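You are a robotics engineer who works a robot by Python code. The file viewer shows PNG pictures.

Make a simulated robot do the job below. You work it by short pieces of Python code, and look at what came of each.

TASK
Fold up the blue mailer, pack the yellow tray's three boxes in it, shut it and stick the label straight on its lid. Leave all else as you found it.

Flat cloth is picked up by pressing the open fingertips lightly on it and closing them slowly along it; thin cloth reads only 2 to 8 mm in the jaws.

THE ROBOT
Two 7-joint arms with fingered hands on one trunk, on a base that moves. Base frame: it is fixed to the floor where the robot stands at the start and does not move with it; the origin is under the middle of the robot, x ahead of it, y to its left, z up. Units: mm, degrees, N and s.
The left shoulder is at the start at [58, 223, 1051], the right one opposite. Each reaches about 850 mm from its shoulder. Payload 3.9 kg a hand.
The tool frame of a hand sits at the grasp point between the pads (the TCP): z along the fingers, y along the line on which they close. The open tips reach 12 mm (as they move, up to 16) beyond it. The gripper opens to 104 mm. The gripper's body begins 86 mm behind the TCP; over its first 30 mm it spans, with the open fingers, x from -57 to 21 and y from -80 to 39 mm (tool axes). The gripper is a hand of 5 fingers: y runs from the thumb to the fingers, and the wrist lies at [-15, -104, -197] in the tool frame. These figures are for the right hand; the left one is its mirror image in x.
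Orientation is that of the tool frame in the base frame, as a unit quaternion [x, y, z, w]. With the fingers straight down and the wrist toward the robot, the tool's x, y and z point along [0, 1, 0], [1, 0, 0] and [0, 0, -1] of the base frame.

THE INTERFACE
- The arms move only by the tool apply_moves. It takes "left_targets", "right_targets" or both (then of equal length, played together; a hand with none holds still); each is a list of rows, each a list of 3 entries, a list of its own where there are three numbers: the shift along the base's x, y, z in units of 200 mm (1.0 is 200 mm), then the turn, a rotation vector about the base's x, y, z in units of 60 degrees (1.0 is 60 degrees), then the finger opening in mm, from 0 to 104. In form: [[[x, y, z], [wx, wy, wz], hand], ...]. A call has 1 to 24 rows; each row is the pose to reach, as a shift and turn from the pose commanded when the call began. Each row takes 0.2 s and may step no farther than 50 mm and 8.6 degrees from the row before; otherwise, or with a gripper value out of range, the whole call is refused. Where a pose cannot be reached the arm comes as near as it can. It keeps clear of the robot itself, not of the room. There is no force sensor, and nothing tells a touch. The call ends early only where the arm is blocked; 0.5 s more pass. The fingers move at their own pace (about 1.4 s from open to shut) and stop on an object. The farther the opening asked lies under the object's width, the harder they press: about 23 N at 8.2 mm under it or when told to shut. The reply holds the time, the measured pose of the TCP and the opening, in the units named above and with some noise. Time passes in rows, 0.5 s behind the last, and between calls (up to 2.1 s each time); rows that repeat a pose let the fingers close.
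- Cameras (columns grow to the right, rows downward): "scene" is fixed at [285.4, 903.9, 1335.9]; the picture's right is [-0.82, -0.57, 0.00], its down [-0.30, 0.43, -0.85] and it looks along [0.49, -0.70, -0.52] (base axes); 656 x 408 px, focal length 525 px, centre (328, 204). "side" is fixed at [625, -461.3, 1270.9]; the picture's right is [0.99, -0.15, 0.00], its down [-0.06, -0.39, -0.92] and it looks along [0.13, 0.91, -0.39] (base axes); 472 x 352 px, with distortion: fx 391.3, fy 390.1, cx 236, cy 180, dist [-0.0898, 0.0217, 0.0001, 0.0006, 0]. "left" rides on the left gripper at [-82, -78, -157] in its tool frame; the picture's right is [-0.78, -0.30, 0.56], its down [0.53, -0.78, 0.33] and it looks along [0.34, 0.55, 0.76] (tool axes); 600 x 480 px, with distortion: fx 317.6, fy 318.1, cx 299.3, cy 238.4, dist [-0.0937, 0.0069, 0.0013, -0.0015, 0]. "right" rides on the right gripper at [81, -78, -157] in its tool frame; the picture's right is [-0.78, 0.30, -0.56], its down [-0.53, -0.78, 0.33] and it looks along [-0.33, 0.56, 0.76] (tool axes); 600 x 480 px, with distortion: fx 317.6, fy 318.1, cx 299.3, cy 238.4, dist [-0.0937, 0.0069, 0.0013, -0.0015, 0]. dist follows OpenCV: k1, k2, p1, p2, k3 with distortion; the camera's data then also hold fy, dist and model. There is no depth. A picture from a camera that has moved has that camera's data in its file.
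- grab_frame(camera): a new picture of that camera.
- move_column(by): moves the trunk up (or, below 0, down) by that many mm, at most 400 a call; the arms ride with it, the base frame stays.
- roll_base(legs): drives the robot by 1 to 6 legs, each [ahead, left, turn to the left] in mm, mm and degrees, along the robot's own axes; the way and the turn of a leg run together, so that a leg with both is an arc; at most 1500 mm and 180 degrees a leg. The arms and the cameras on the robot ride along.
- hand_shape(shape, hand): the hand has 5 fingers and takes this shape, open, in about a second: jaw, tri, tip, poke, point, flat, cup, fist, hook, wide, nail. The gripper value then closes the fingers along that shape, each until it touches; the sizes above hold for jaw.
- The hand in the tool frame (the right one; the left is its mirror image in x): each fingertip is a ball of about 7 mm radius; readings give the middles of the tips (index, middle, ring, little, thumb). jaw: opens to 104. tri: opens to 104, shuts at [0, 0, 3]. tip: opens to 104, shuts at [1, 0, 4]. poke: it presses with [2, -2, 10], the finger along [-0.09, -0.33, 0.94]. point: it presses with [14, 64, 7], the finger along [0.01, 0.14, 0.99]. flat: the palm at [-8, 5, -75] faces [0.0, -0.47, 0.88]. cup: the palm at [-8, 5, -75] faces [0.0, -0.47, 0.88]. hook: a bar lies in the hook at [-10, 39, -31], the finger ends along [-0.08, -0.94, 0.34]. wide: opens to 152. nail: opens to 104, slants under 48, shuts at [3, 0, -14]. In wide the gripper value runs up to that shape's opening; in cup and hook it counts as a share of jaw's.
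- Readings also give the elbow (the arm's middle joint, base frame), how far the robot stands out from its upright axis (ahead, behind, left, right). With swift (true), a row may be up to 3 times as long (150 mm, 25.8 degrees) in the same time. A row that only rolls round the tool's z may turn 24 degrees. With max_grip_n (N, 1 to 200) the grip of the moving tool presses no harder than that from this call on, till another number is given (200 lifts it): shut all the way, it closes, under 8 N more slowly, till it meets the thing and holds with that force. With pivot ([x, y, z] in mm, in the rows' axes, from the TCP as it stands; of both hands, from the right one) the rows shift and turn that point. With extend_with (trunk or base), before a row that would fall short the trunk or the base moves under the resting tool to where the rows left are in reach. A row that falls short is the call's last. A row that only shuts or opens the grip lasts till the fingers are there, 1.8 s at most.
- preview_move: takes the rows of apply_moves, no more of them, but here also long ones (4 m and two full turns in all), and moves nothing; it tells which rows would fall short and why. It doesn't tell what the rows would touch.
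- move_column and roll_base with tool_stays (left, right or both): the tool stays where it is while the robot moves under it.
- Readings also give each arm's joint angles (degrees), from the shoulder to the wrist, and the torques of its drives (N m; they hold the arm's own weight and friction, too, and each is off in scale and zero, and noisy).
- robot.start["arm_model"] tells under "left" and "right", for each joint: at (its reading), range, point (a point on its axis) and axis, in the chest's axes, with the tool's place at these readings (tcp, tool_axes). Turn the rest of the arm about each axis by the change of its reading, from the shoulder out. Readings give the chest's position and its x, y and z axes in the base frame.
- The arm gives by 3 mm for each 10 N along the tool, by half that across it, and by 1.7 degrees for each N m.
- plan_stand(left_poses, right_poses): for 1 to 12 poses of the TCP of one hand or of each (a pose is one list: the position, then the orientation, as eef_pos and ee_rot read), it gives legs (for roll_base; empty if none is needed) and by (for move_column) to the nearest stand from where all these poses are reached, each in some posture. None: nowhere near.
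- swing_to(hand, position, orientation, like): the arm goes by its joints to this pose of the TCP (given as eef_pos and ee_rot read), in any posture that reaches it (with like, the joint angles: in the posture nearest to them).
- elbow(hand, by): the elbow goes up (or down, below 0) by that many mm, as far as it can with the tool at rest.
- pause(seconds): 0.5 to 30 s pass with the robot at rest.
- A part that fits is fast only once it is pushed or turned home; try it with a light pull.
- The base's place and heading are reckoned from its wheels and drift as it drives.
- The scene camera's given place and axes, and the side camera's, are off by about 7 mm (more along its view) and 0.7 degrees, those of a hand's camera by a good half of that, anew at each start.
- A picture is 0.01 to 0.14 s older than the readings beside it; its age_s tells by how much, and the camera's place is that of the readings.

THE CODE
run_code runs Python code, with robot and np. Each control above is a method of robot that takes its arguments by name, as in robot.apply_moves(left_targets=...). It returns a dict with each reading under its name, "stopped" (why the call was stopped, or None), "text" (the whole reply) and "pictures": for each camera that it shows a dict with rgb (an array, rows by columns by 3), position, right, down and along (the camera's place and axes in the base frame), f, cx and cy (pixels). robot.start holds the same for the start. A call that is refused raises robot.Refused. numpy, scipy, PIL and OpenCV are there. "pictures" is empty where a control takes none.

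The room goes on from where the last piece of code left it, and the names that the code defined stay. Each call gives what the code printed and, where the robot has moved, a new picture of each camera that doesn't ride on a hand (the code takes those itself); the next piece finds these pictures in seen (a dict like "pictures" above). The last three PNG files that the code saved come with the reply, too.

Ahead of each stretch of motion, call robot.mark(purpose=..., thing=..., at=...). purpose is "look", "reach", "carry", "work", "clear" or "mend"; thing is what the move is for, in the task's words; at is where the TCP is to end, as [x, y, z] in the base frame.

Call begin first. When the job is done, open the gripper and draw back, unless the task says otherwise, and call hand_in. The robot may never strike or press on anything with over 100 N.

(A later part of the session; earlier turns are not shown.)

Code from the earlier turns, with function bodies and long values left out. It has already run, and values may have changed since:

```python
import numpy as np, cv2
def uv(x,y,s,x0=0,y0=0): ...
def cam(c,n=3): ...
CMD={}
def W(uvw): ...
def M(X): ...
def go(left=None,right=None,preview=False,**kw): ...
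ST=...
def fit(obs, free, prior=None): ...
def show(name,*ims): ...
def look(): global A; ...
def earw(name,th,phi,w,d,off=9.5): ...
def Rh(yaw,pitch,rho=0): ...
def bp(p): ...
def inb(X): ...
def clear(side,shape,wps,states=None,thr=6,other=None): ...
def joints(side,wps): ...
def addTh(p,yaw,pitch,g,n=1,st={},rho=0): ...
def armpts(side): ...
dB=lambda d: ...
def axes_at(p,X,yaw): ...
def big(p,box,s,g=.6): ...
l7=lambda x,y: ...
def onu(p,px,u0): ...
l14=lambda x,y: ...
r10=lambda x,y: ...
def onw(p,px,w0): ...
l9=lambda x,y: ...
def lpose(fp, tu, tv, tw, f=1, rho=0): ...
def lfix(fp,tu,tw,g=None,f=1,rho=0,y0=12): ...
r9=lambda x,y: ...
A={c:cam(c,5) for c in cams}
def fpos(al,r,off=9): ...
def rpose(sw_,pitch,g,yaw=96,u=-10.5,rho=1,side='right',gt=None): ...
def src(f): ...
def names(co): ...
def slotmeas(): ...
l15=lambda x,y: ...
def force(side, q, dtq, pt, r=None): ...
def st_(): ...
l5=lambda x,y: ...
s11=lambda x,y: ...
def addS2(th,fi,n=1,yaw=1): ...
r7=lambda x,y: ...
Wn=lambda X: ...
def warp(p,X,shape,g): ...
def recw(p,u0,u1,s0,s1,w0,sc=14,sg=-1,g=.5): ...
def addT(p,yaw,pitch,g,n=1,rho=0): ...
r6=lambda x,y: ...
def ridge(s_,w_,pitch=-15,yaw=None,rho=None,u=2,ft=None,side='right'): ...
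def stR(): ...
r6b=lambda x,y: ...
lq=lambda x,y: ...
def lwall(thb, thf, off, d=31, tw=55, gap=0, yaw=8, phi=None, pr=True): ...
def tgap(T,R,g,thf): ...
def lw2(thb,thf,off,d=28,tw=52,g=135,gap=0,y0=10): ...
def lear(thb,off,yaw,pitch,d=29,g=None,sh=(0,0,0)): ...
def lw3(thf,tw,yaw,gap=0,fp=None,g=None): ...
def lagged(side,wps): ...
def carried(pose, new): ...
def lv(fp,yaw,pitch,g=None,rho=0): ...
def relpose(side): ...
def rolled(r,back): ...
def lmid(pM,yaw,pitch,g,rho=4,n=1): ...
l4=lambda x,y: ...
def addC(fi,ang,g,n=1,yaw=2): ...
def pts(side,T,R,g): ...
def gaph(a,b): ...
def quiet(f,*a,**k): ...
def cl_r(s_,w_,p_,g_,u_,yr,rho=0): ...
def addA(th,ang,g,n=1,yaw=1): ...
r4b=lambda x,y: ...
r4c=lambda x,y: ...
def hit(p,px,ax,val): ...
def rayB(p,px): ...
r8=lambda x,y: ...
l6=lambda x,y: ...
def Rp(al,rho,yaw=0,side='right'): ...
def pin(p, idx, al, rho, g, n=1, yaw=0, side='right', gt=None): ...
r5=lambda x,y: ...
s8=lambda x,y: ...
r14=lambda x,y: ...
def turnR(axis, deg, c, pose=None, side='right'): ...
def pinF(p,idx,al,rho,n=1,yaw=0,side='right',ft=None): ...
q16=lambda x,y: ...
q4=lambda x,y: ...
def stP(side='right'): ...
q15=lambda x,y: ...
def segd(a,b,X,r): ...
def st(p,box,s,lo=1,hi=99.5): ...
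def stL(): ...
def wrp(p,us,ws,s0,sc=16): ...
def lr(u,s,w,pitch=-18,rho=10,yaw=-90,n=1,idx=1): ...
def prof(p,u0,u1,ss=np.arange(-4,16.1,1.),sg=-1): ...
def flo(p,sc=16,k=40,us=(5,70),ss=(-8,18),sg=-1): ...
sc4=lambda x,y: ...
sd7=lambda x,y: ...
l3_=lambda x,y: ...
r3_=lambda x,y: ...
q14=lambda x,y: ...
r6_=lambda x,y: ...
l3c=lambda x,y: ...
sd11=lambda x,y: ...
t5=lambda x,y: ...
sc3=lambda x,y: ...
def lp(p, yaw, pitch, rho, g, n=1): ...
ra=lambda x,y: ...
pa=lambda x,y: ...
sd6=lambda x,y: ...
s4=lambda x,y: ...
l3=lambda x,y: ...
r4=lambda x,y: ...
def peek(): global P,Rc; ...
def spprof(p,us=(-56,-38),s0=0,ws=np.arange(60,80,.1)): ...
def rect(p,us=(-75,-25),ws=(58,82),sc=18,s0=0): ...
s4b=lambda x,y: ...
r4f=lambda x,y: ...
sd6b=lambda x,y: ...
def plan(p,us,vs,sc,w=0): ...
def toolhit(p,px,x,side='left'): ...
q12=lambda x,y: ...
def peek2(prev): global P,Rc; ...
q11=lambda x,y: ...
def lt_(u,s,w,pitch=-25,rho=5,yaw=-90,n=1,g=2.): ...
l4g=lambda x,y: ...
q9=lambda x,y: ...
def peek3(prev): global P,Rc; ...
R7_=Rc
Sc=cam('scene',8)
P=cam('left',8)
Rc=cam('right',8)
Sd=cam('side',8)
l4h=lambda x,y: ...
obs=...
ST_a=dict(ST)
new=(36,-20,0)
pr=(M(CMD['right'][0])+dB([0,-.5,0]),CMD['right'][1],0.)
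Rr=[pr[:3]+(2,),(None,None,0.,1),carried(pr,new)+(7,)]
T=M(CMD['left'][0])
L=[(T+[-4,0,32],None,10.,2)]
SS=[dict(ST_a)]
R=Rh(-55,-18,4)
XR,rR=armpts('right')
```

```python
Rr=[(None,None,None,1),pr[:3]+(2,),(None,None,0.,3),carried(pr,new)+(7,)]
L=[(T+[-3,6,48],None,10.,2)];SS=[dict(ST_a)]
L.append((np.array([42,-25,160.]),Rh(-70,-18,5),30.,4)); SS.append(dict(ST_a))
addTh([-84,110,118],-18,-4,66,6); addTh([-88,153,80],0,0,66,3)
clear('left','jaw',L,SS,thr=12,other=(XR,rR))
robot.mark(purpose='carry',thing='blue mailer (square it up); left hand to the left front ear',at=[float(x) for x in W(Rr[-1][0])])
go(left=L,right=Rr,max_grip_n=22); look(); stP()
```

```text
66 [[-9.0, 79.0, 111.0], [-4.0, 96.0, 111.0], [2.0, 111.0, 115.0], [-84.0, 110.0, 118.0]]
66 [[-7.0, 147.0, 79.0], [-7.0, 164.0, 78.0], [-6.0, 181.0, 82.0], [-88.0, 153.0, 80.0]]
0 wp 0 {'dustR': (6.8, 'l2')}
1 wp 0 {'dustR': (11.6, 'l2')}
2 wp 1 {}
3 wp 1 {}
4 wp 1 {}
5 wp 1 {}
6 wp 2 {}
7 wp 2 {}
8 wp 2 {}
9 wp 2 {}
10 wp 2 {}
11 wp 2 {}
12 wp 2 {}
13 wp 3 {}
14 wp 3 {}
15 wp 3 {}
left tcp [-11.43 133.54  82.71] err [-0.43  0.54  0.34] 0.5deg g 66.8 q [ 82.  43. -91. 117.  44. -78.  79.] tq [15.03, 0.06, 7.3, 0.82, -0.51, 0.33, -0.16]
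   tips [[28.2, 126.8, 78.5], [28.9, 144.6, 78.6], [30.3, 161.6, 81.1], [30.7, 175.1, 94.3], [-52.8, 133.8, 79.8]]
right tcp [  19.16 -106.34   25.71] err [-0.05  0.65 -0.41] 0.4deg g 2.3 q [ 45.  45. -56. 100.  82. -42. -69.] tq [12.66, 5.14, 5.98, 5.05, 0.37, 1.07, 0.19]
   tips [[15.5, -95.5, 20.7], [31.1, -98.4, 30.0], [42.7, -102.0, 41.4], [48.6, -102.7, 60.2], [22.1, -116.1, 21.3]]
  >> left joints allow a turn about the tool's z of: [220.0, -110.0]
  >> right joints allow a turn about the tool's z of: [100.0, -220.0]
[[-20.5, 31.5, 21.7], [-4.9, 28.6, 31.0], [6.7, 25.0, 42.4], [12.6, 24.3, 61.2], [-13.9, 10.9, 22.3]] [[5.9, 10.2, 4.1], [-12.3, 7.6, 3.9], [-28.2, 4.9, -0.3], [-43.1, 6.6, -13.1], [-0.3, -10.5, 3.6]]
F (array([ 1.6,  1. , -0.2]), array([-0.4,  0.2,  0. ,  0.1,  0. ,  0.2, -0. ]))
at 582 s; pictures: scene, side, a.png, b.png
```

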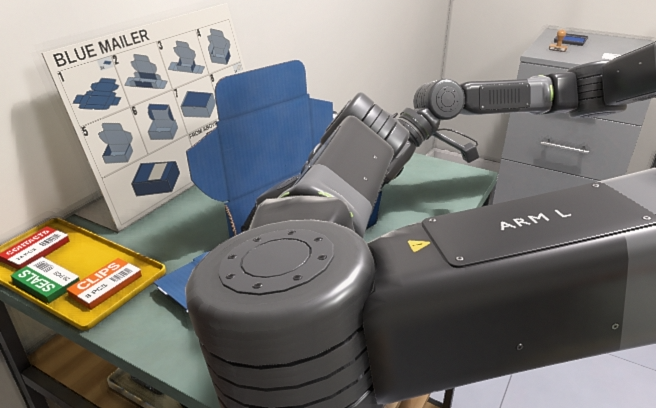

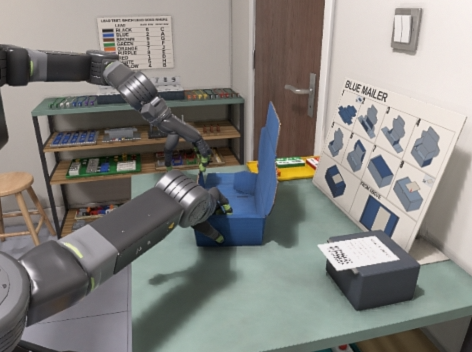

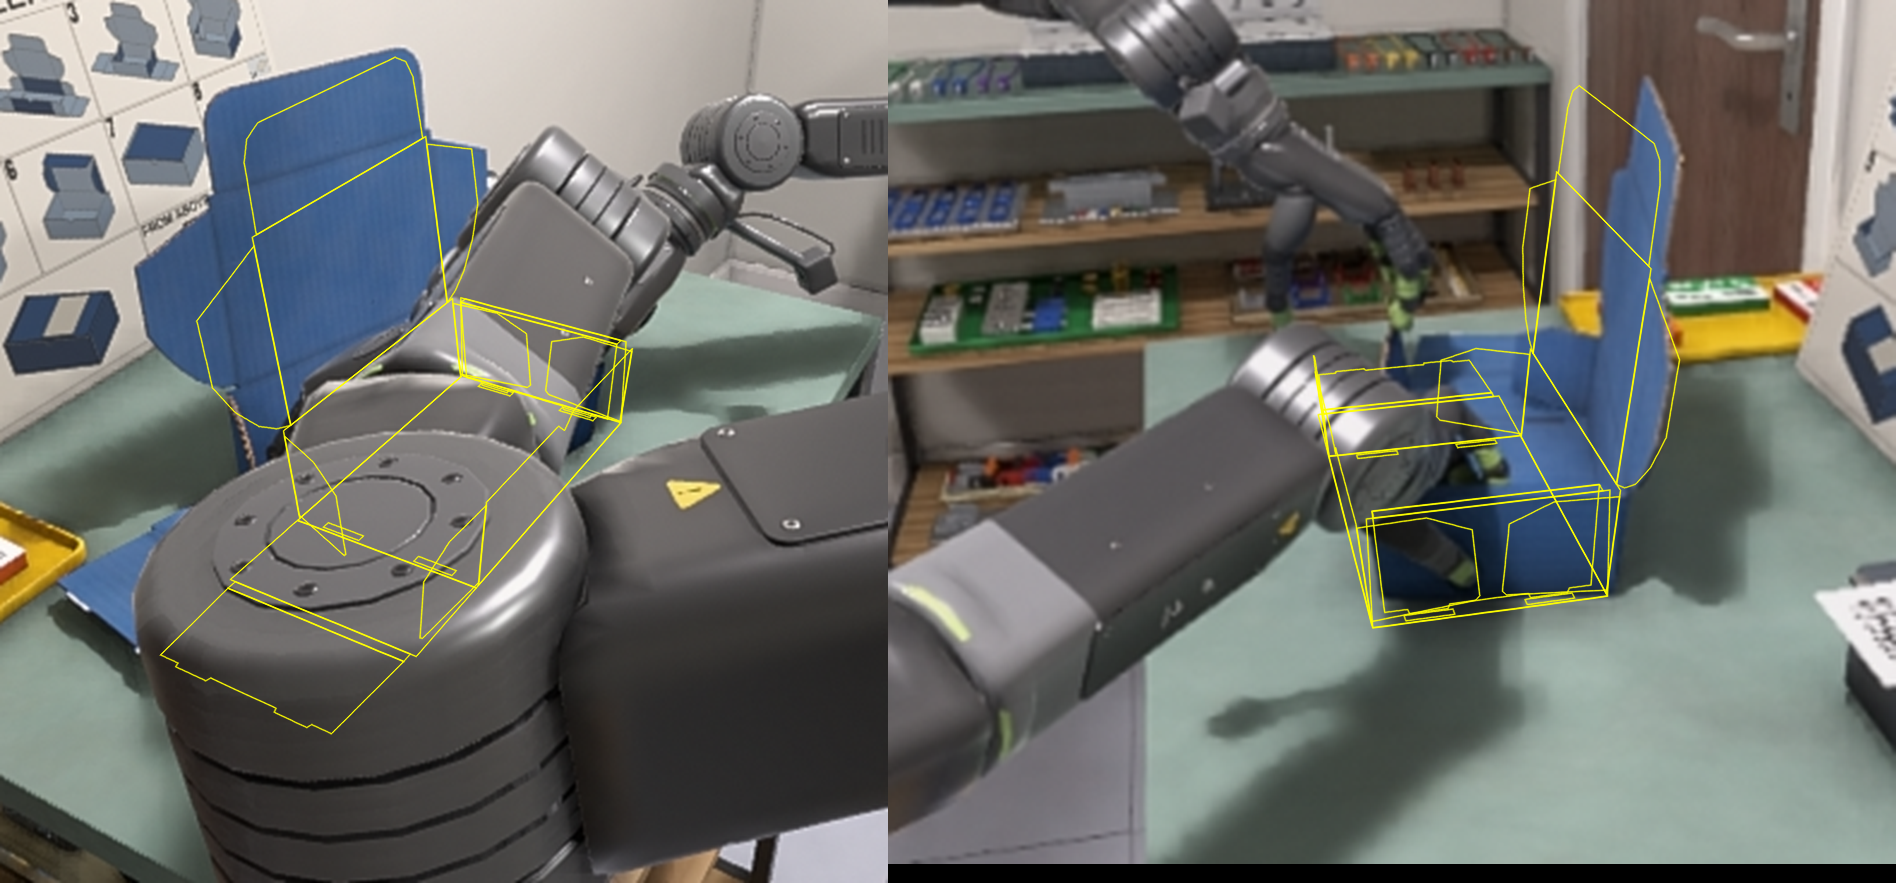

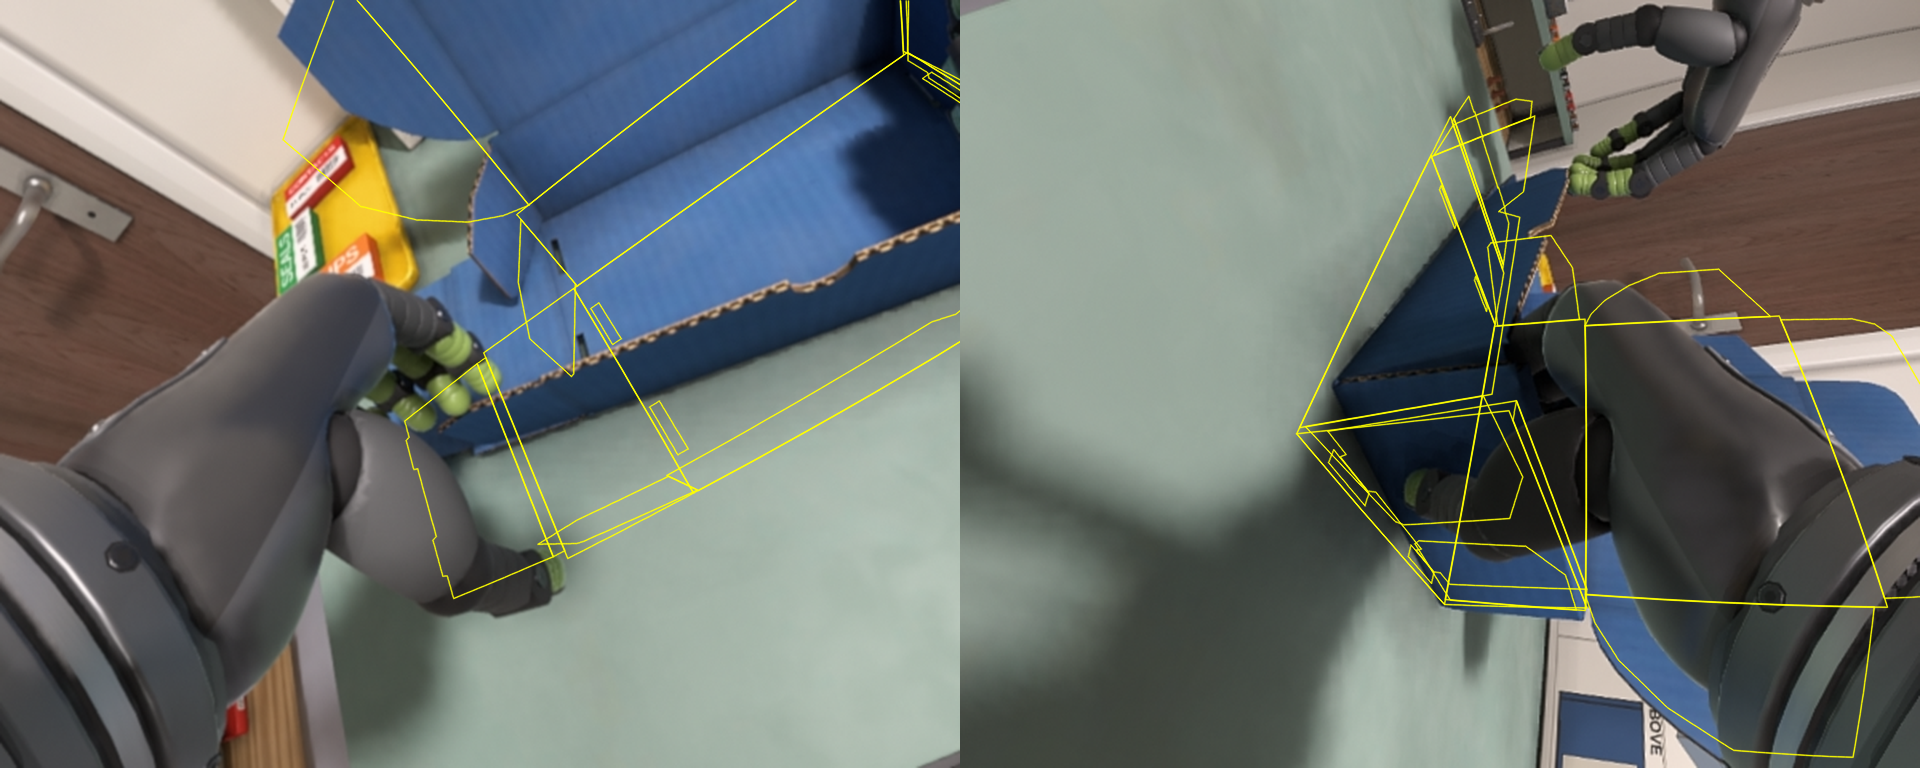

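```python
Sc=A['scene']; Sd=A['side']; P=A['left']; Rc=A['right']
show('a.png',big(Sd,(180,70,300,260),6,g=.6),big(Sc,(105,50,345,335),4,g=.7))
show('l.png',big(Rc,(210,70,430,400),4,g=.4),big(P,(160,0,600,300),2,g=.6))
```

```text
at 582 s; pictures: a.png, l.png
```

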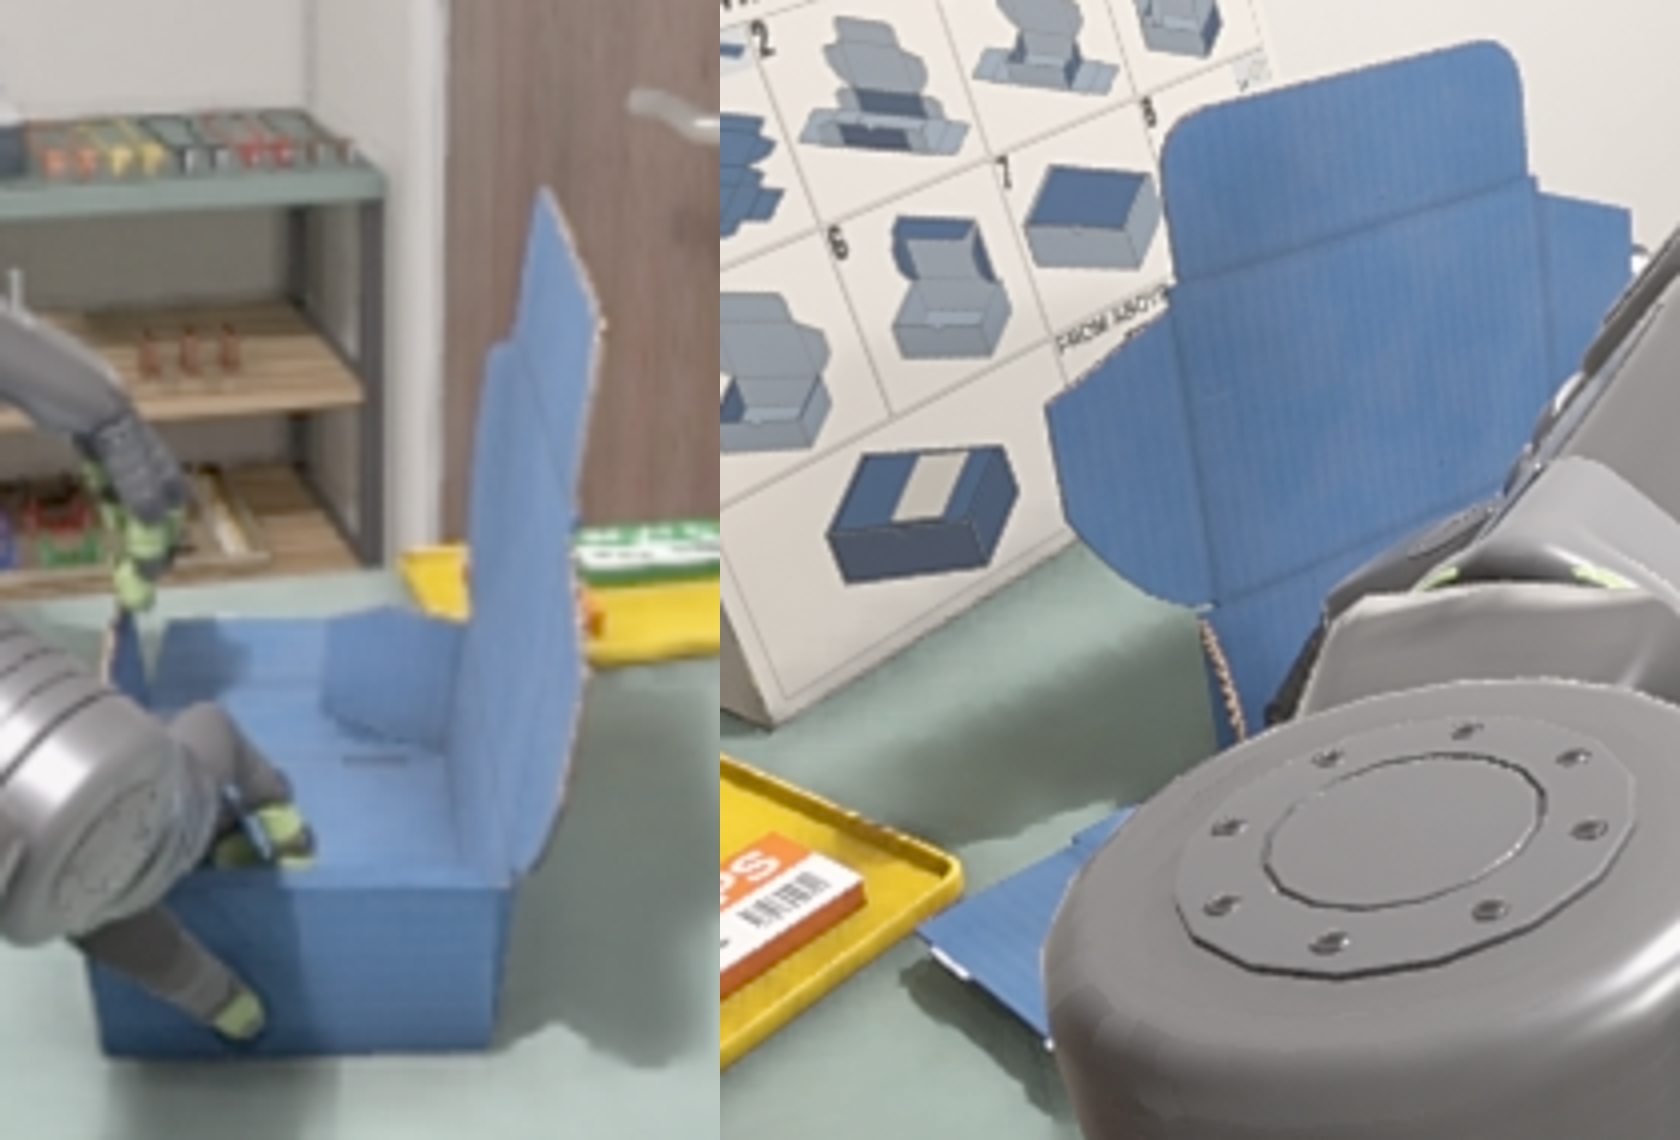

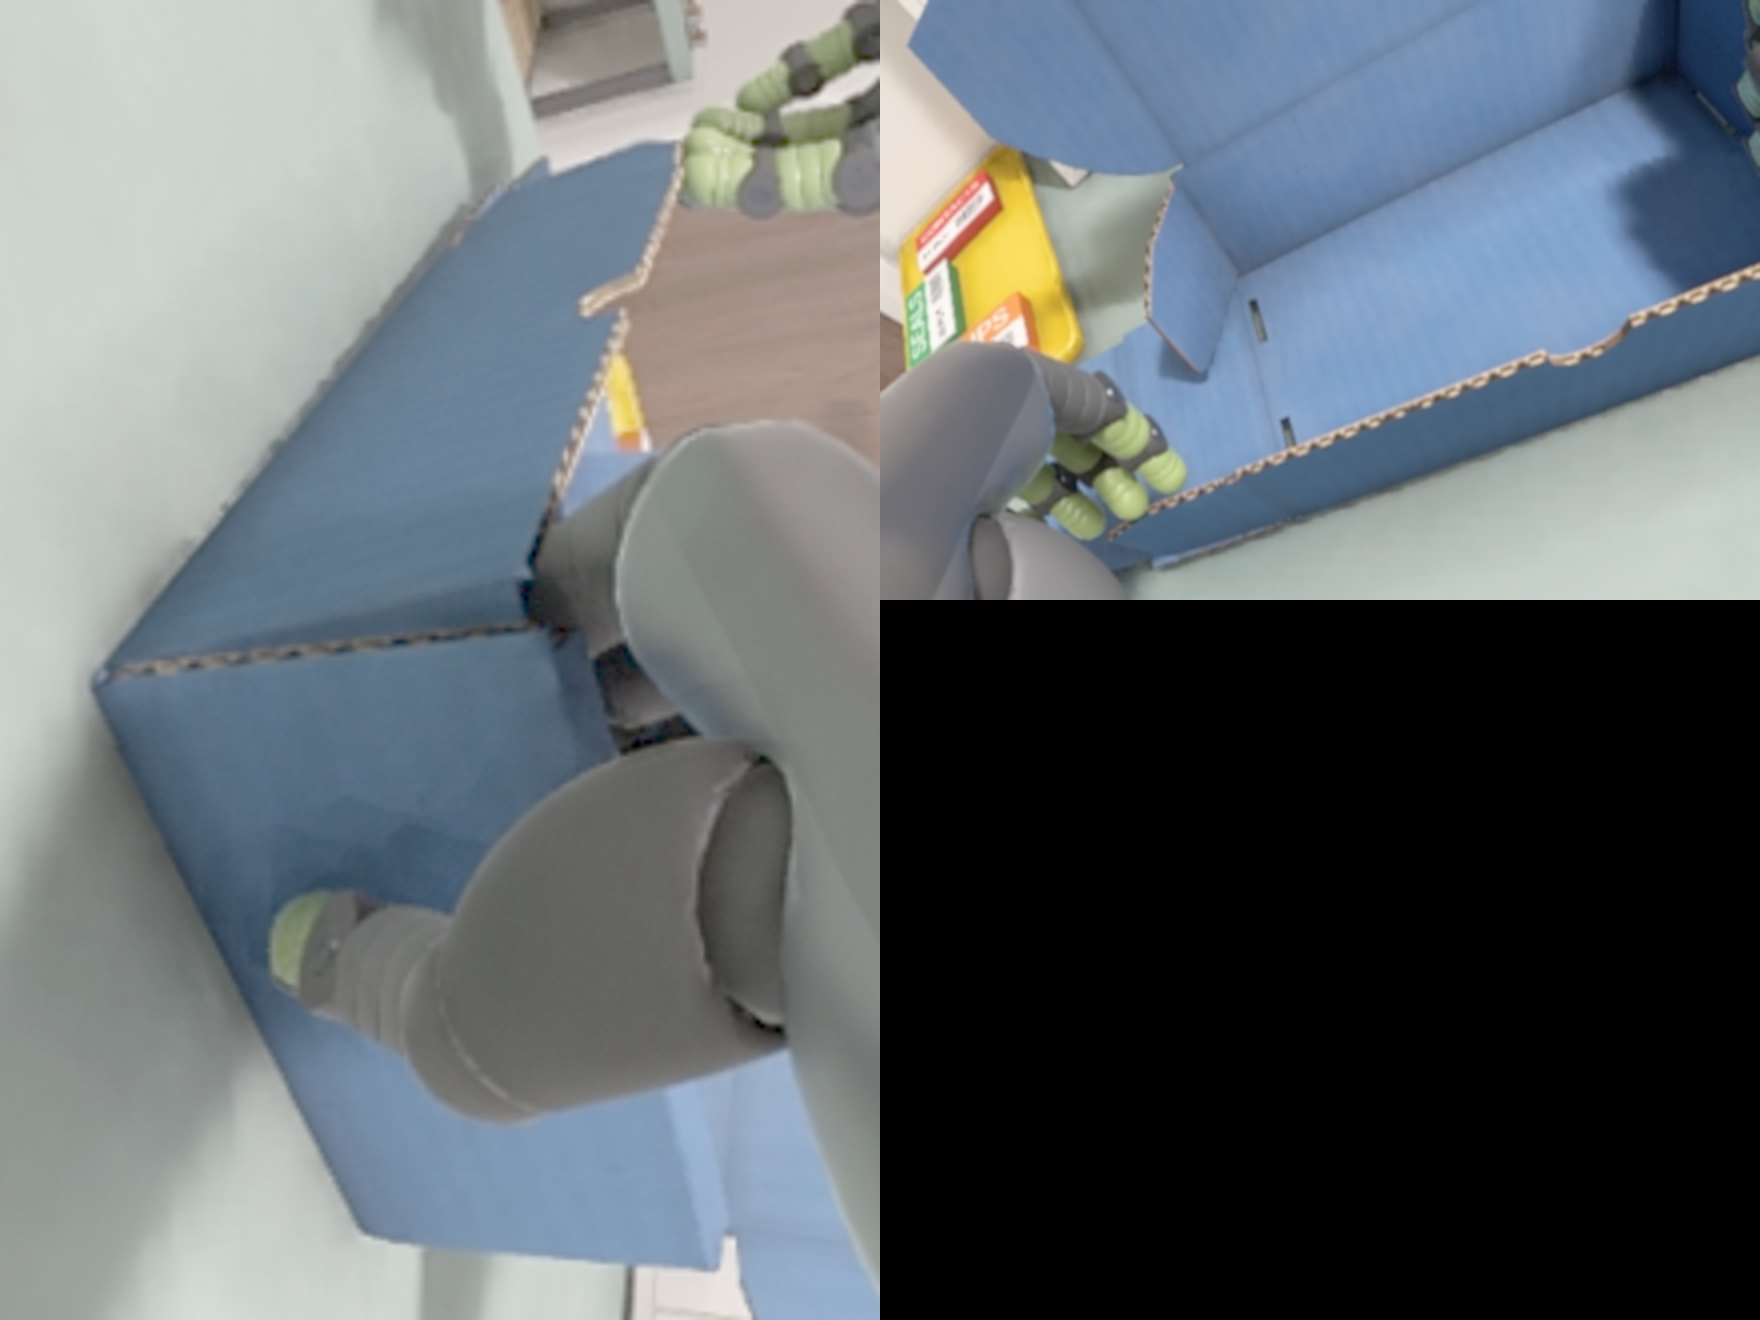

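```python
sa=lambda x,y:np.array(uv(x-720,y,4,105,50)); da=lambda x,y:np.array(uv(x,y,6,180,70)); pa=lambda x,y:np.array(uv(x-880,y,2,160,0))
obs=[(Sc,sa(916,927),'inL',(60,248)),(Sc,sa(1044,405),'dustL',(236,155.3)),(Sc,sa(1631,210),'dustR',(236,-155.3)),(Sc,sa(1200,620),'back',(135.5,104.5)),
(Sd,da(103,1055),'outR',(-68,-107,-2)),(Sd,da(494,1050),'outR',(68,-107,-2)),(Sd,da(543,186),'tuck',(326,73)),(Sd,da(325,713),'earLB',(71,166.7)),
(P,pa(1256,299),'base',(48.8,98.8)),(P,pa(1261,342),'base',(21.2,103.3)),(P,pa(1290,417),'base',(-21.2,98.8)),(P,pa(1548,352),'front',(-134,11,-1)),(P,pa(1630,320),'front',(-134,-11,-1)),(P,pa(1112,537),'earLF',(-116.5,166.7)),(P,pa(1199,374),'earLB',(71,166.7)),(P,pa(1147,312),'earLB',(116.5,166.7)),(P,pa(908,43),'dustL',(236,155.3)),
(Rc,r4f(91,682),'outR',(-68,-107,-2)),(Rc,r4f(361,1234),'outR',(68,-107,-2)),(Rc,r4f(626,312),'front',(-134,-11,-1)),(Rc,r4f(716,1271),'outR',(68,-176.5,-2))]
ST.update(ST_a); ST.update(yaw=-16,roll=3,w=5)
fit(obs,['u','v','w','roll','yaw','front','back','earLF','earLB']); yB=ST['yaw']; stP()
print(bp([60,248,0]),bp([0,-107,0]))
```

```text
{'u': 66.0, 'v': -6.9, 'w': 3.9, 'roll': 3.1, 'yaw': -12.5, 'front': 86.9, 'back': 84.5, 'earLF': 0.9, 'earLB': 62.4} res [[0.6, -0.6], [1.4, -0.3], [0.4, 0.9], [0.6, -2.2], [-0.7, 1.1], [-0.2, 1.2], [1.8, 0.7], [-0.1, -0.1], [0.4, -0.1], [-0.4, 2.1], [-0.3, 0.4], [-1.1, 1.4], [-0.0, 1.2], [-2.1, 0.2], [-0.0, 1.3], [0.2, 3.0], [1.0, -0.9], [0.2, 0.7], [1.9, 2.5], [0.4, 5.2], [1.4, 0.6]]
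[[-30.1, 10.6, 23.1], [-14.2, 11.7, 32.3], [-2.1, 11.4, 43.8], [3.8, 13.0, 62.5], [-19.2, -8.0, 24.6]] [[5.9, 10.2, 4.1], [-12.3, 7.6, 3.9], [-28.2, 4.9, -0.3], [-43.1, 6.6, -13.1], [-0.3, -10.5, 3.6]]
F (array([ 1.6,  1. , -0.2]), array([-0.4,  0.2,  0. ,  0.1,  0. ,  0.2, -0. ]))
[178.26 221.79  17.31] [  42.81 -111.24   -1.91]
at 582 s; pictures: none, as the robot has not moved
```

```python
p1=turnR([1,0,0],-6.5,[0,-107,8])
p1=(p1[0]+[0,0,-.3],p1[1],0.)
new=(36,-20,1)
ST.update(u=66.,v=-6.7)
p2=carried(p1,new)
Rr=[(None,None,0.,1),p1+(2,),p2+(6,),(p2[0]+[0,0,-6],None,0.,2)]
T=M(CMD['left'][0])
L=[(T+[0,0,24],None,None,2),(None,None,None,6),(T+[0,0,4],None,None,3)]
robot.mark(purpose='carry',thing='blue mailer (square it up, clear of the tray)',at=[float(x) for x in W(Rr[-1][0])])
go(left=L,right=Rr); ST.update(u=new[0],v=new[1],yaw=new[2],roll=0,w=0,earLB=65,earLF=3,front=85.5); yB=ST['yaw']; look(); stP()
show('l.png',big(A['left'],(130,0,600,450),3,g=.6))
```

```text
left tcp [ -9.77 132.99  86.41] err [ 1.23 -0.01  0.04] 0.5deg g 66.8 q [ 82.  43. -90. 117.  44. -78.  79.] tq [15.23, -0.01, 7.08, 1.06, -0.64, 0.24, -0.17]
   tips [[29.9, 126.2, 82.2], [29.8, 142.7, 82.4], [32.0, 161.0, 84.8], [32.4, 174.5, 98.0], [-51.1, 133.3, 83.5]]
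right tcp [  14.02 -125.37   24.41] err [0.1  0.81 4.66] 0.6deg g 3.4 q [ 49.  45. -56.  95.  94. -54. -87.] tq [8.49, 4.68, 2.57, 3.43, -0.05, -0.18, 0.17]
   tips [[8.2, -114.8, 18.9], [22.9, -115.6, 26.4], [35.9, -114.2, 39.1], [41.2, -113.4, 57.1], [18.2, -133.4, 22.0]]
  >> left joints allow a turn about the tool's z of: [220.0, -110.0]
  >> right joints allow a turn about the tool's z of: [130.0, -200.0]
[[-29.5, 12.7, 19.9], [-14.7, 11.7, 27.4], [-1.7, 12.8, 40.1], [3.6, 13.5, 58.1], [-19.8, -6.0, 23.0]] [[5.2, 11.5, 4.1], [-10.7, 6.8, 4.3], [-28.2, 4.9, -0.3], [-41.8, 5.1, -13.2], [-0.4, -9.0, 2.5]]
F (array([ 1.6, -0.5,  8.5]), array([-0.2, -0. ,  0.3, -0.1,  0.1, -0. , -0.2]))
at 586 s; pictures: scene, side, a.png, b.png, l.png
```

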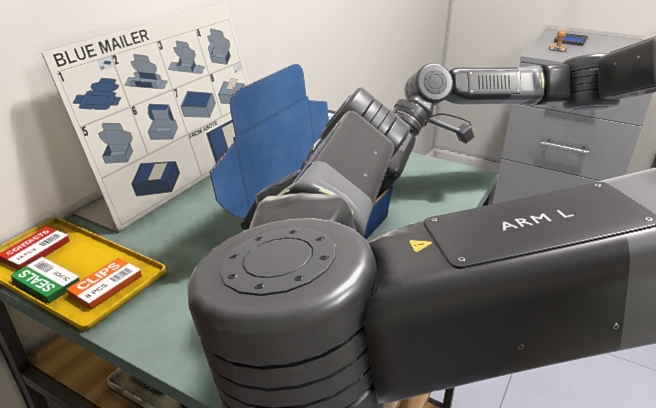

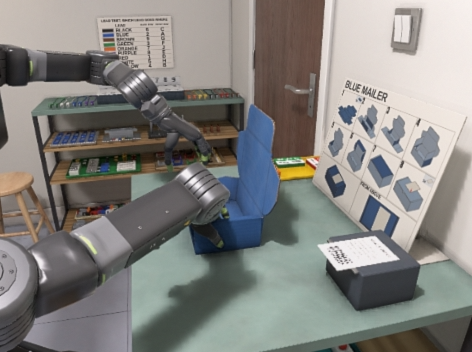

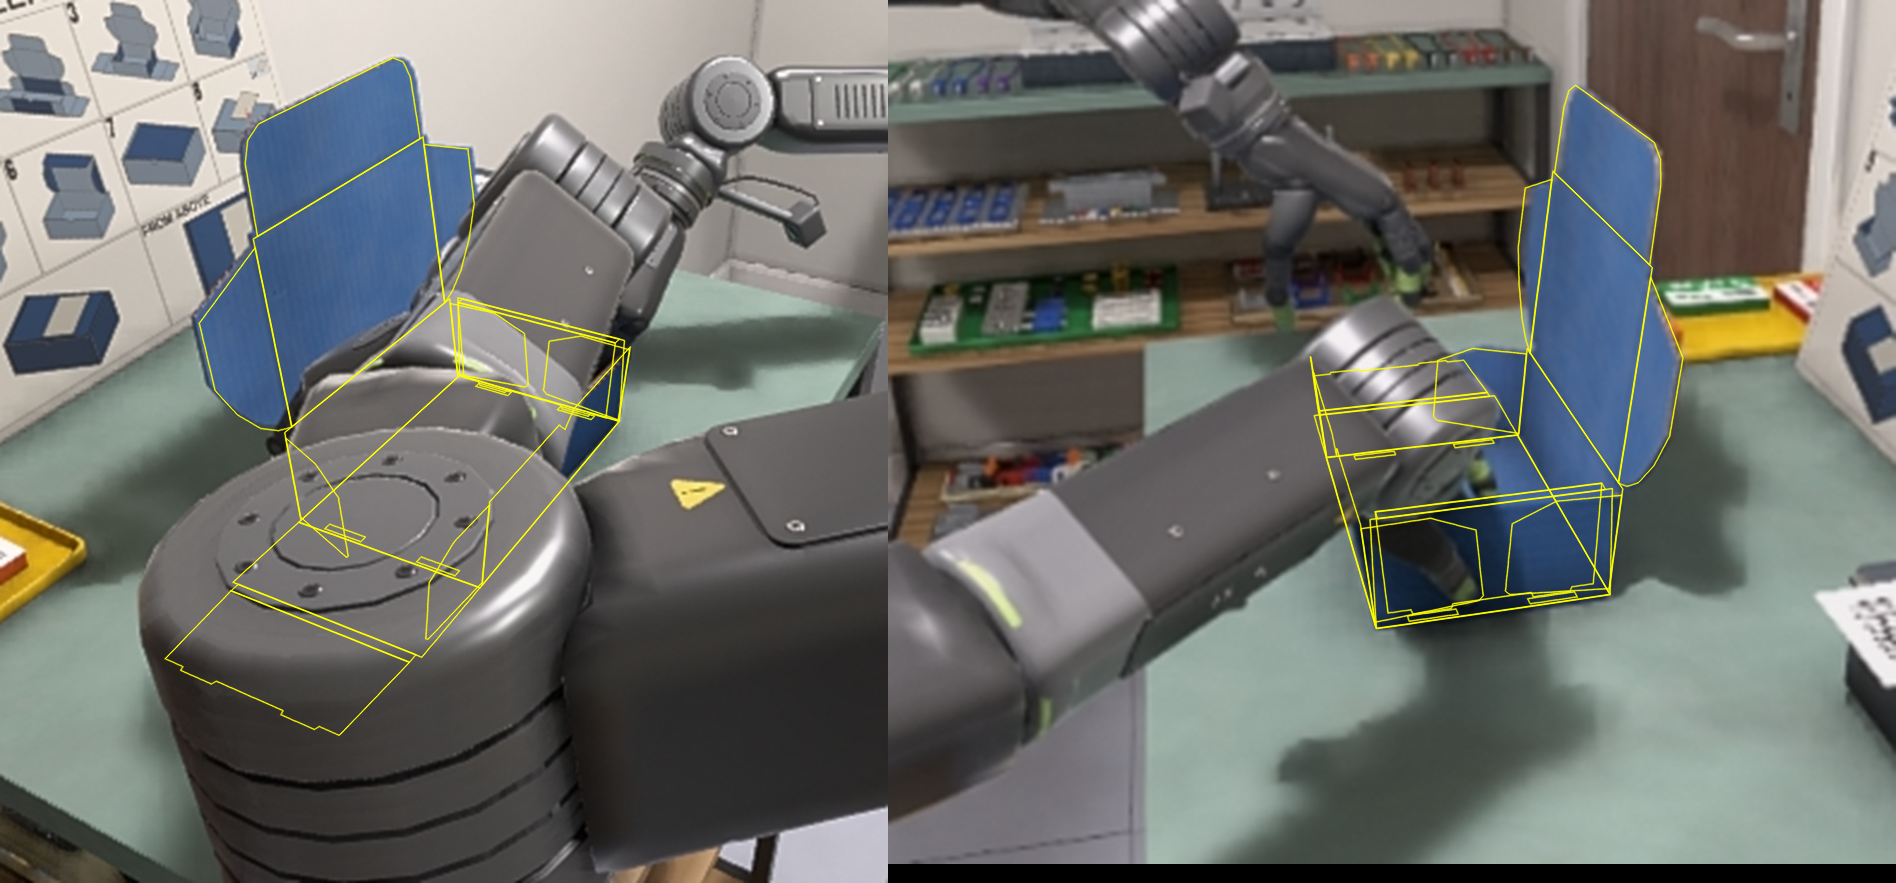

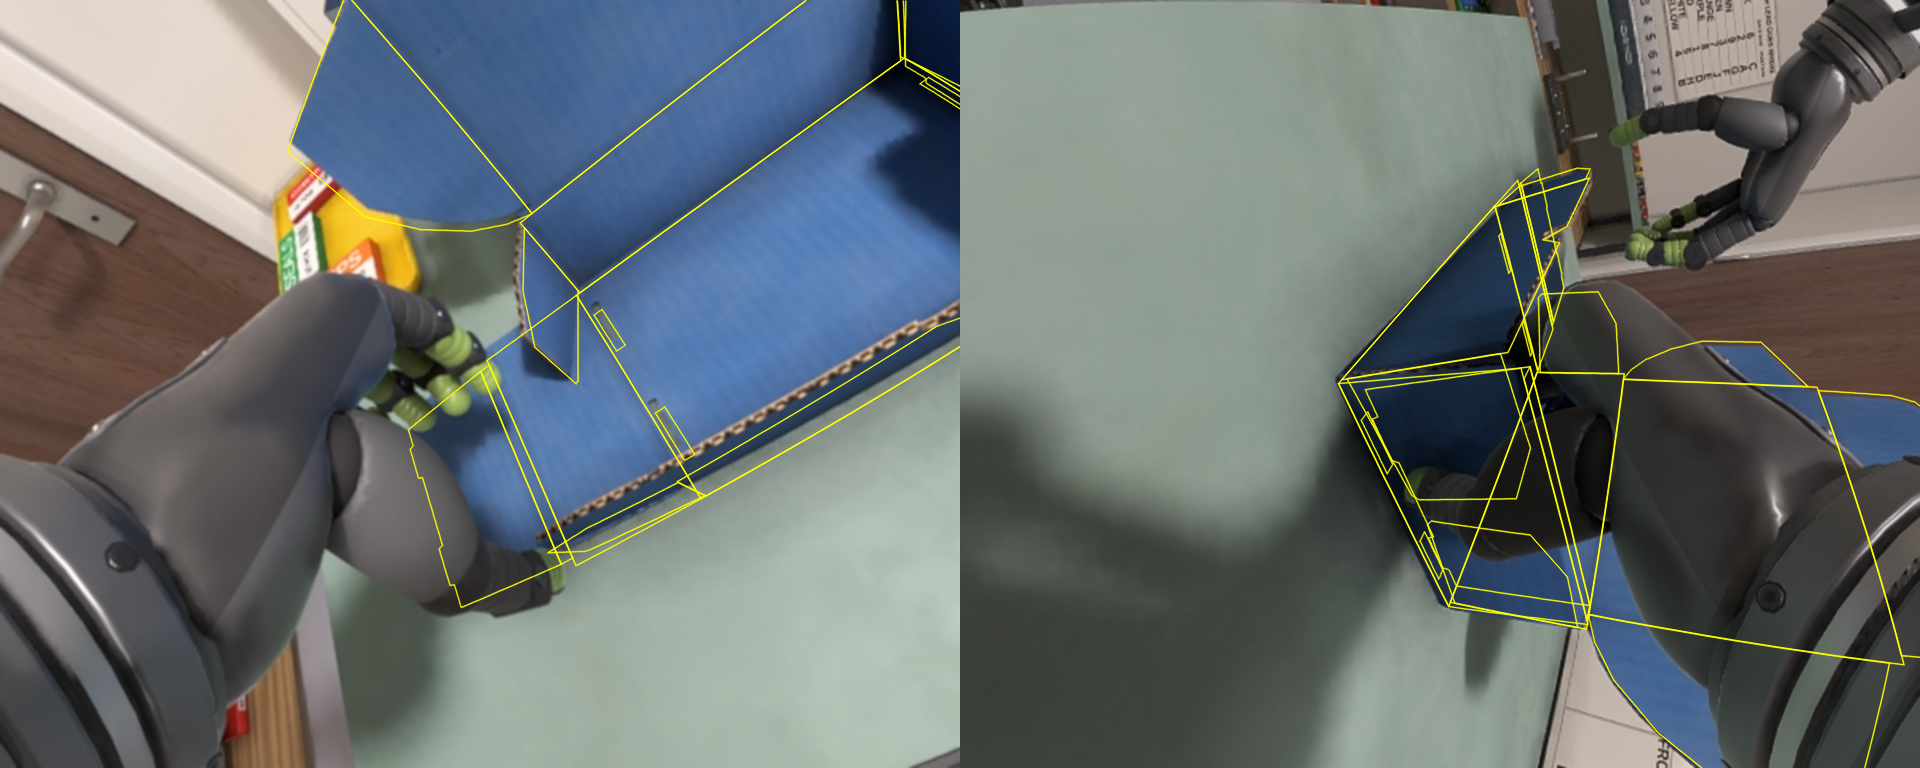

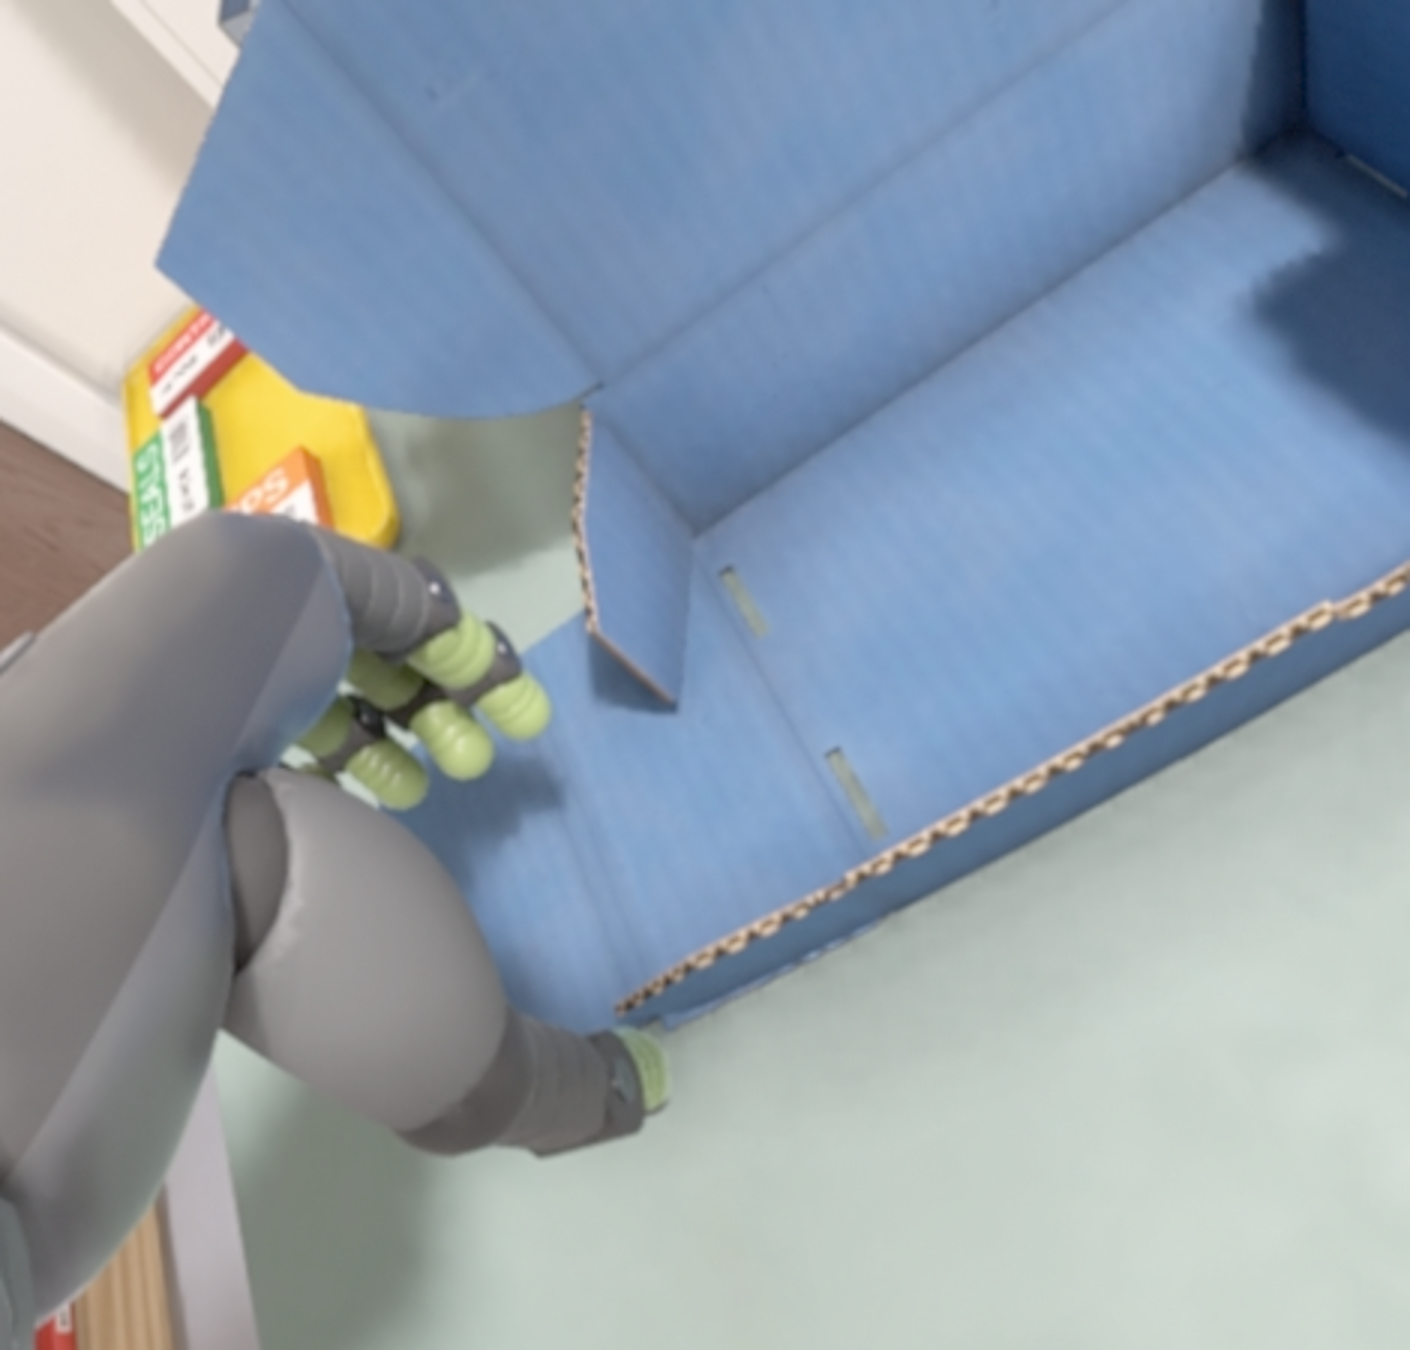

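```python
P=A['left']; pb=lambda x,y:np.array(uv(x,y,3,130,0))
obs=[(P,pb(733,566),'base',(48.8,98.8)),(P,pb(758,638),'base',(21.2,103.3)),(P,pb(839,746),'base',(-21.2,98.8)),(P,pb(876,840),'base',(-48.8,103.3)),(P,pb(617,1008),'earLF',(-116.5,166.7)),(P,pb(590,630),'earLB',(116.5,166.7)),(P,pb(675,705),'earLB',(71,166.7)),(P,pb(156,265),'dustL',(236,155.3)),(P,pb(1327,605),'front',(-134,11,-1)),(P,pb(668,1030),'outL',(-68,176.5)),(P,pb(585,405),'back',(135.5,104.5))]
fit(obs,['u','v','yaw','front','back','earLF','earLB']); yB=ST['yaw']
L=[];SS=[]; w84=dict(front=ST['front'],back=ST['back'],earLB=65,earLF=3)
addTh([-86,153,44],1,0,62,2,w84)
seq=[(12,56,3,-1),(45,46,3,-3),(76,38,2,-5),(106,33,1,-6),(130,44,0,-6),(150,60,0,-5),(164,77,0,-4),(172,90,0,-3)]
for ph,g,yaw,p in seq:
    q=inb(earw('earLF',86,ph,41,45,9))[0]; addTh(q,yaw,p,g,1,dict(front=86,back=85,earLF=ph,earLB=max(ph,65),end=1))
nA=len(L)
clear('left','jaw',L,SS,thr=7,other=armpts('right')); joints('left',L)
for ph in (150,165,172): print(ph,inb(earw('earLB',85,ph,41,45,8))[0].round(),inb(earw('earLB',85,ph,41,30,8))[0].round())
```

```text
{'u': 39.2, 'v': -19.4, 'yaw': -1.0, 'front': 87.0, 'back': 85.6, 'earLF': 0.7, 'earLB': 61.9} res [[-0.1, -1.1], [0.3, -0.2], [0.5, -0.1], [-0.2, 0.5], [-1.3, 0.4], [1.1, 1.7], [-0.9, -0.2], [-1.1, -0.5], [1.0, -0.9], [-1.0, 0.9], [-0.6, -1.4]]
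62 [[-9.0, 148.0, 43.0], [-9.0, 165.0, 42.0], [-8.0, 182.0, 46.0], [-86.0, 153.0, 44.0]]
56 [[1.0, 148.0, 39.0], [-0.0, 165.0, 38.0], [0.0, 182.0, 42.0], [-70.0, 150.0, 41.0]]
46 [[16.0, 140.0, 37.0], [15.0, 157.0, 36.0], [15.0, 173.0, 40.0], [-45.0, 143.0, 41.0]]
38 [[24.0, 120.0, 35.0], [23.0, 137.0, 35.0], [24.0, 153.0, 39.0], [-29.0, 124.0, 41.0]]
33 [[23.0, 96.0, 35.0], [22.0, 113.0, 35.0], [24.0, 129.0, 39.0], [-25.0, 101.0, 41.0]]
44 [[28.0, 76.0, 34.0], [28.0, 93.0, 33.0], [29.0, 110.0, 37.0], [-31.0, 82.0, 41.0]]
60 [[34.0, 64.0, 33.0], [34.0, 81.0, 33.0], [35.0, 98.0, 37.0], [-40.0, 70.0, 41.0]]
77 [[42.0, 58.0, 34.0], [42.0, 75.0, 33.0], [43.0, 91.0, 37.0], [-50.0, 64.0, 41.0]]
90 [[49.0, 55.0, 35.0], [49.0, 72.0, 34.0], [50.0, 89.0, 38.0], [-56.0, 61.0, 41.0]]
0 wp 0 {}
1 wp 0 {}
2 wp 1 {'earLF': (-1.1, 't2')}
3 wp 2 {'earLF': (-1.2, 't2'), 'earLB': (0.2, 'i2')}
4 wp 3 {'earLF': (-1.4, 't2'), 'earLB': (-5.4, 'i2')}
5 wp 4 {'earLF': (-1.8, 't2'), 'earLB': (-8.5, 'i2')}
6 wp 5 {'back': (6.5, 'm1'), 'lid': (6.5, 'm1'), 'earLF': (-1.4, 't2'), 'earLB': (-8.6, 'i2'), 'dustL': (6.9, 'm1')}
7 wp 6 {'back': (5.6, 'm1'), 'lid': (5.4, 'm1'), 'earLF': (-0.5, 't2'), 'earLB': (-5.6, 'm2')}
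8 wp 7 {'back': (5.1, 'm1'), 'lid': (4.0, 'm1'), 'earLF': (-0.5, 't2'), 'earLB': (-2.1, 'm2')}
9 wp 8 {'back': (4.8, 'm2'), 'lid': (2.6, 'm1'), 'earLF': (-0.5, 't2'), 'earLB': (0.0, 'm2')}
0 [73, 43, -84, 115, 39, -79, 76] 0.0 [-223.  431.  270.]
1 [68, 42, -81, 114, 36, -78, 74] 0.0 [-229.  429.  250.]
2 [69, 40, -81, 110, 37, -79, 74] 0.0 [-222.  420.  249.]
3 [71, 37, -81, 104, 40, -77, 72] 0.0 [-209.  405.  253.]
4 [73, 33, -82, 98, 44, -77, 70] 0.0 [-194.  384.  257.]
5 [74, 29, -84, 96, 45, -77, 70] 0.0 [-183.  365.  260.]
6 [74, 26, -84, 94, 45, -77, 70] 0.0 [-176.  351.  260.]
7 [74, 25, -85, 94, 43, -78, 72] 0.0 [-174.  343.  258.]
8 [74, 24, -85, 95, 42, -78, 73] 0.0 [-173.  339.  256.]
9 [73, 24, -85, 95, 40, -78, 74] 0.0 [-173.  338.  254.]
150 [42. 70. 41.] [50. 83. 41.]
165 [52. 63. 41.] [56. 78. 41.]
172 [57. 61. 41.] [59. 76. 41.]
at 586 s; pictures: none, as the robot has not moved
```

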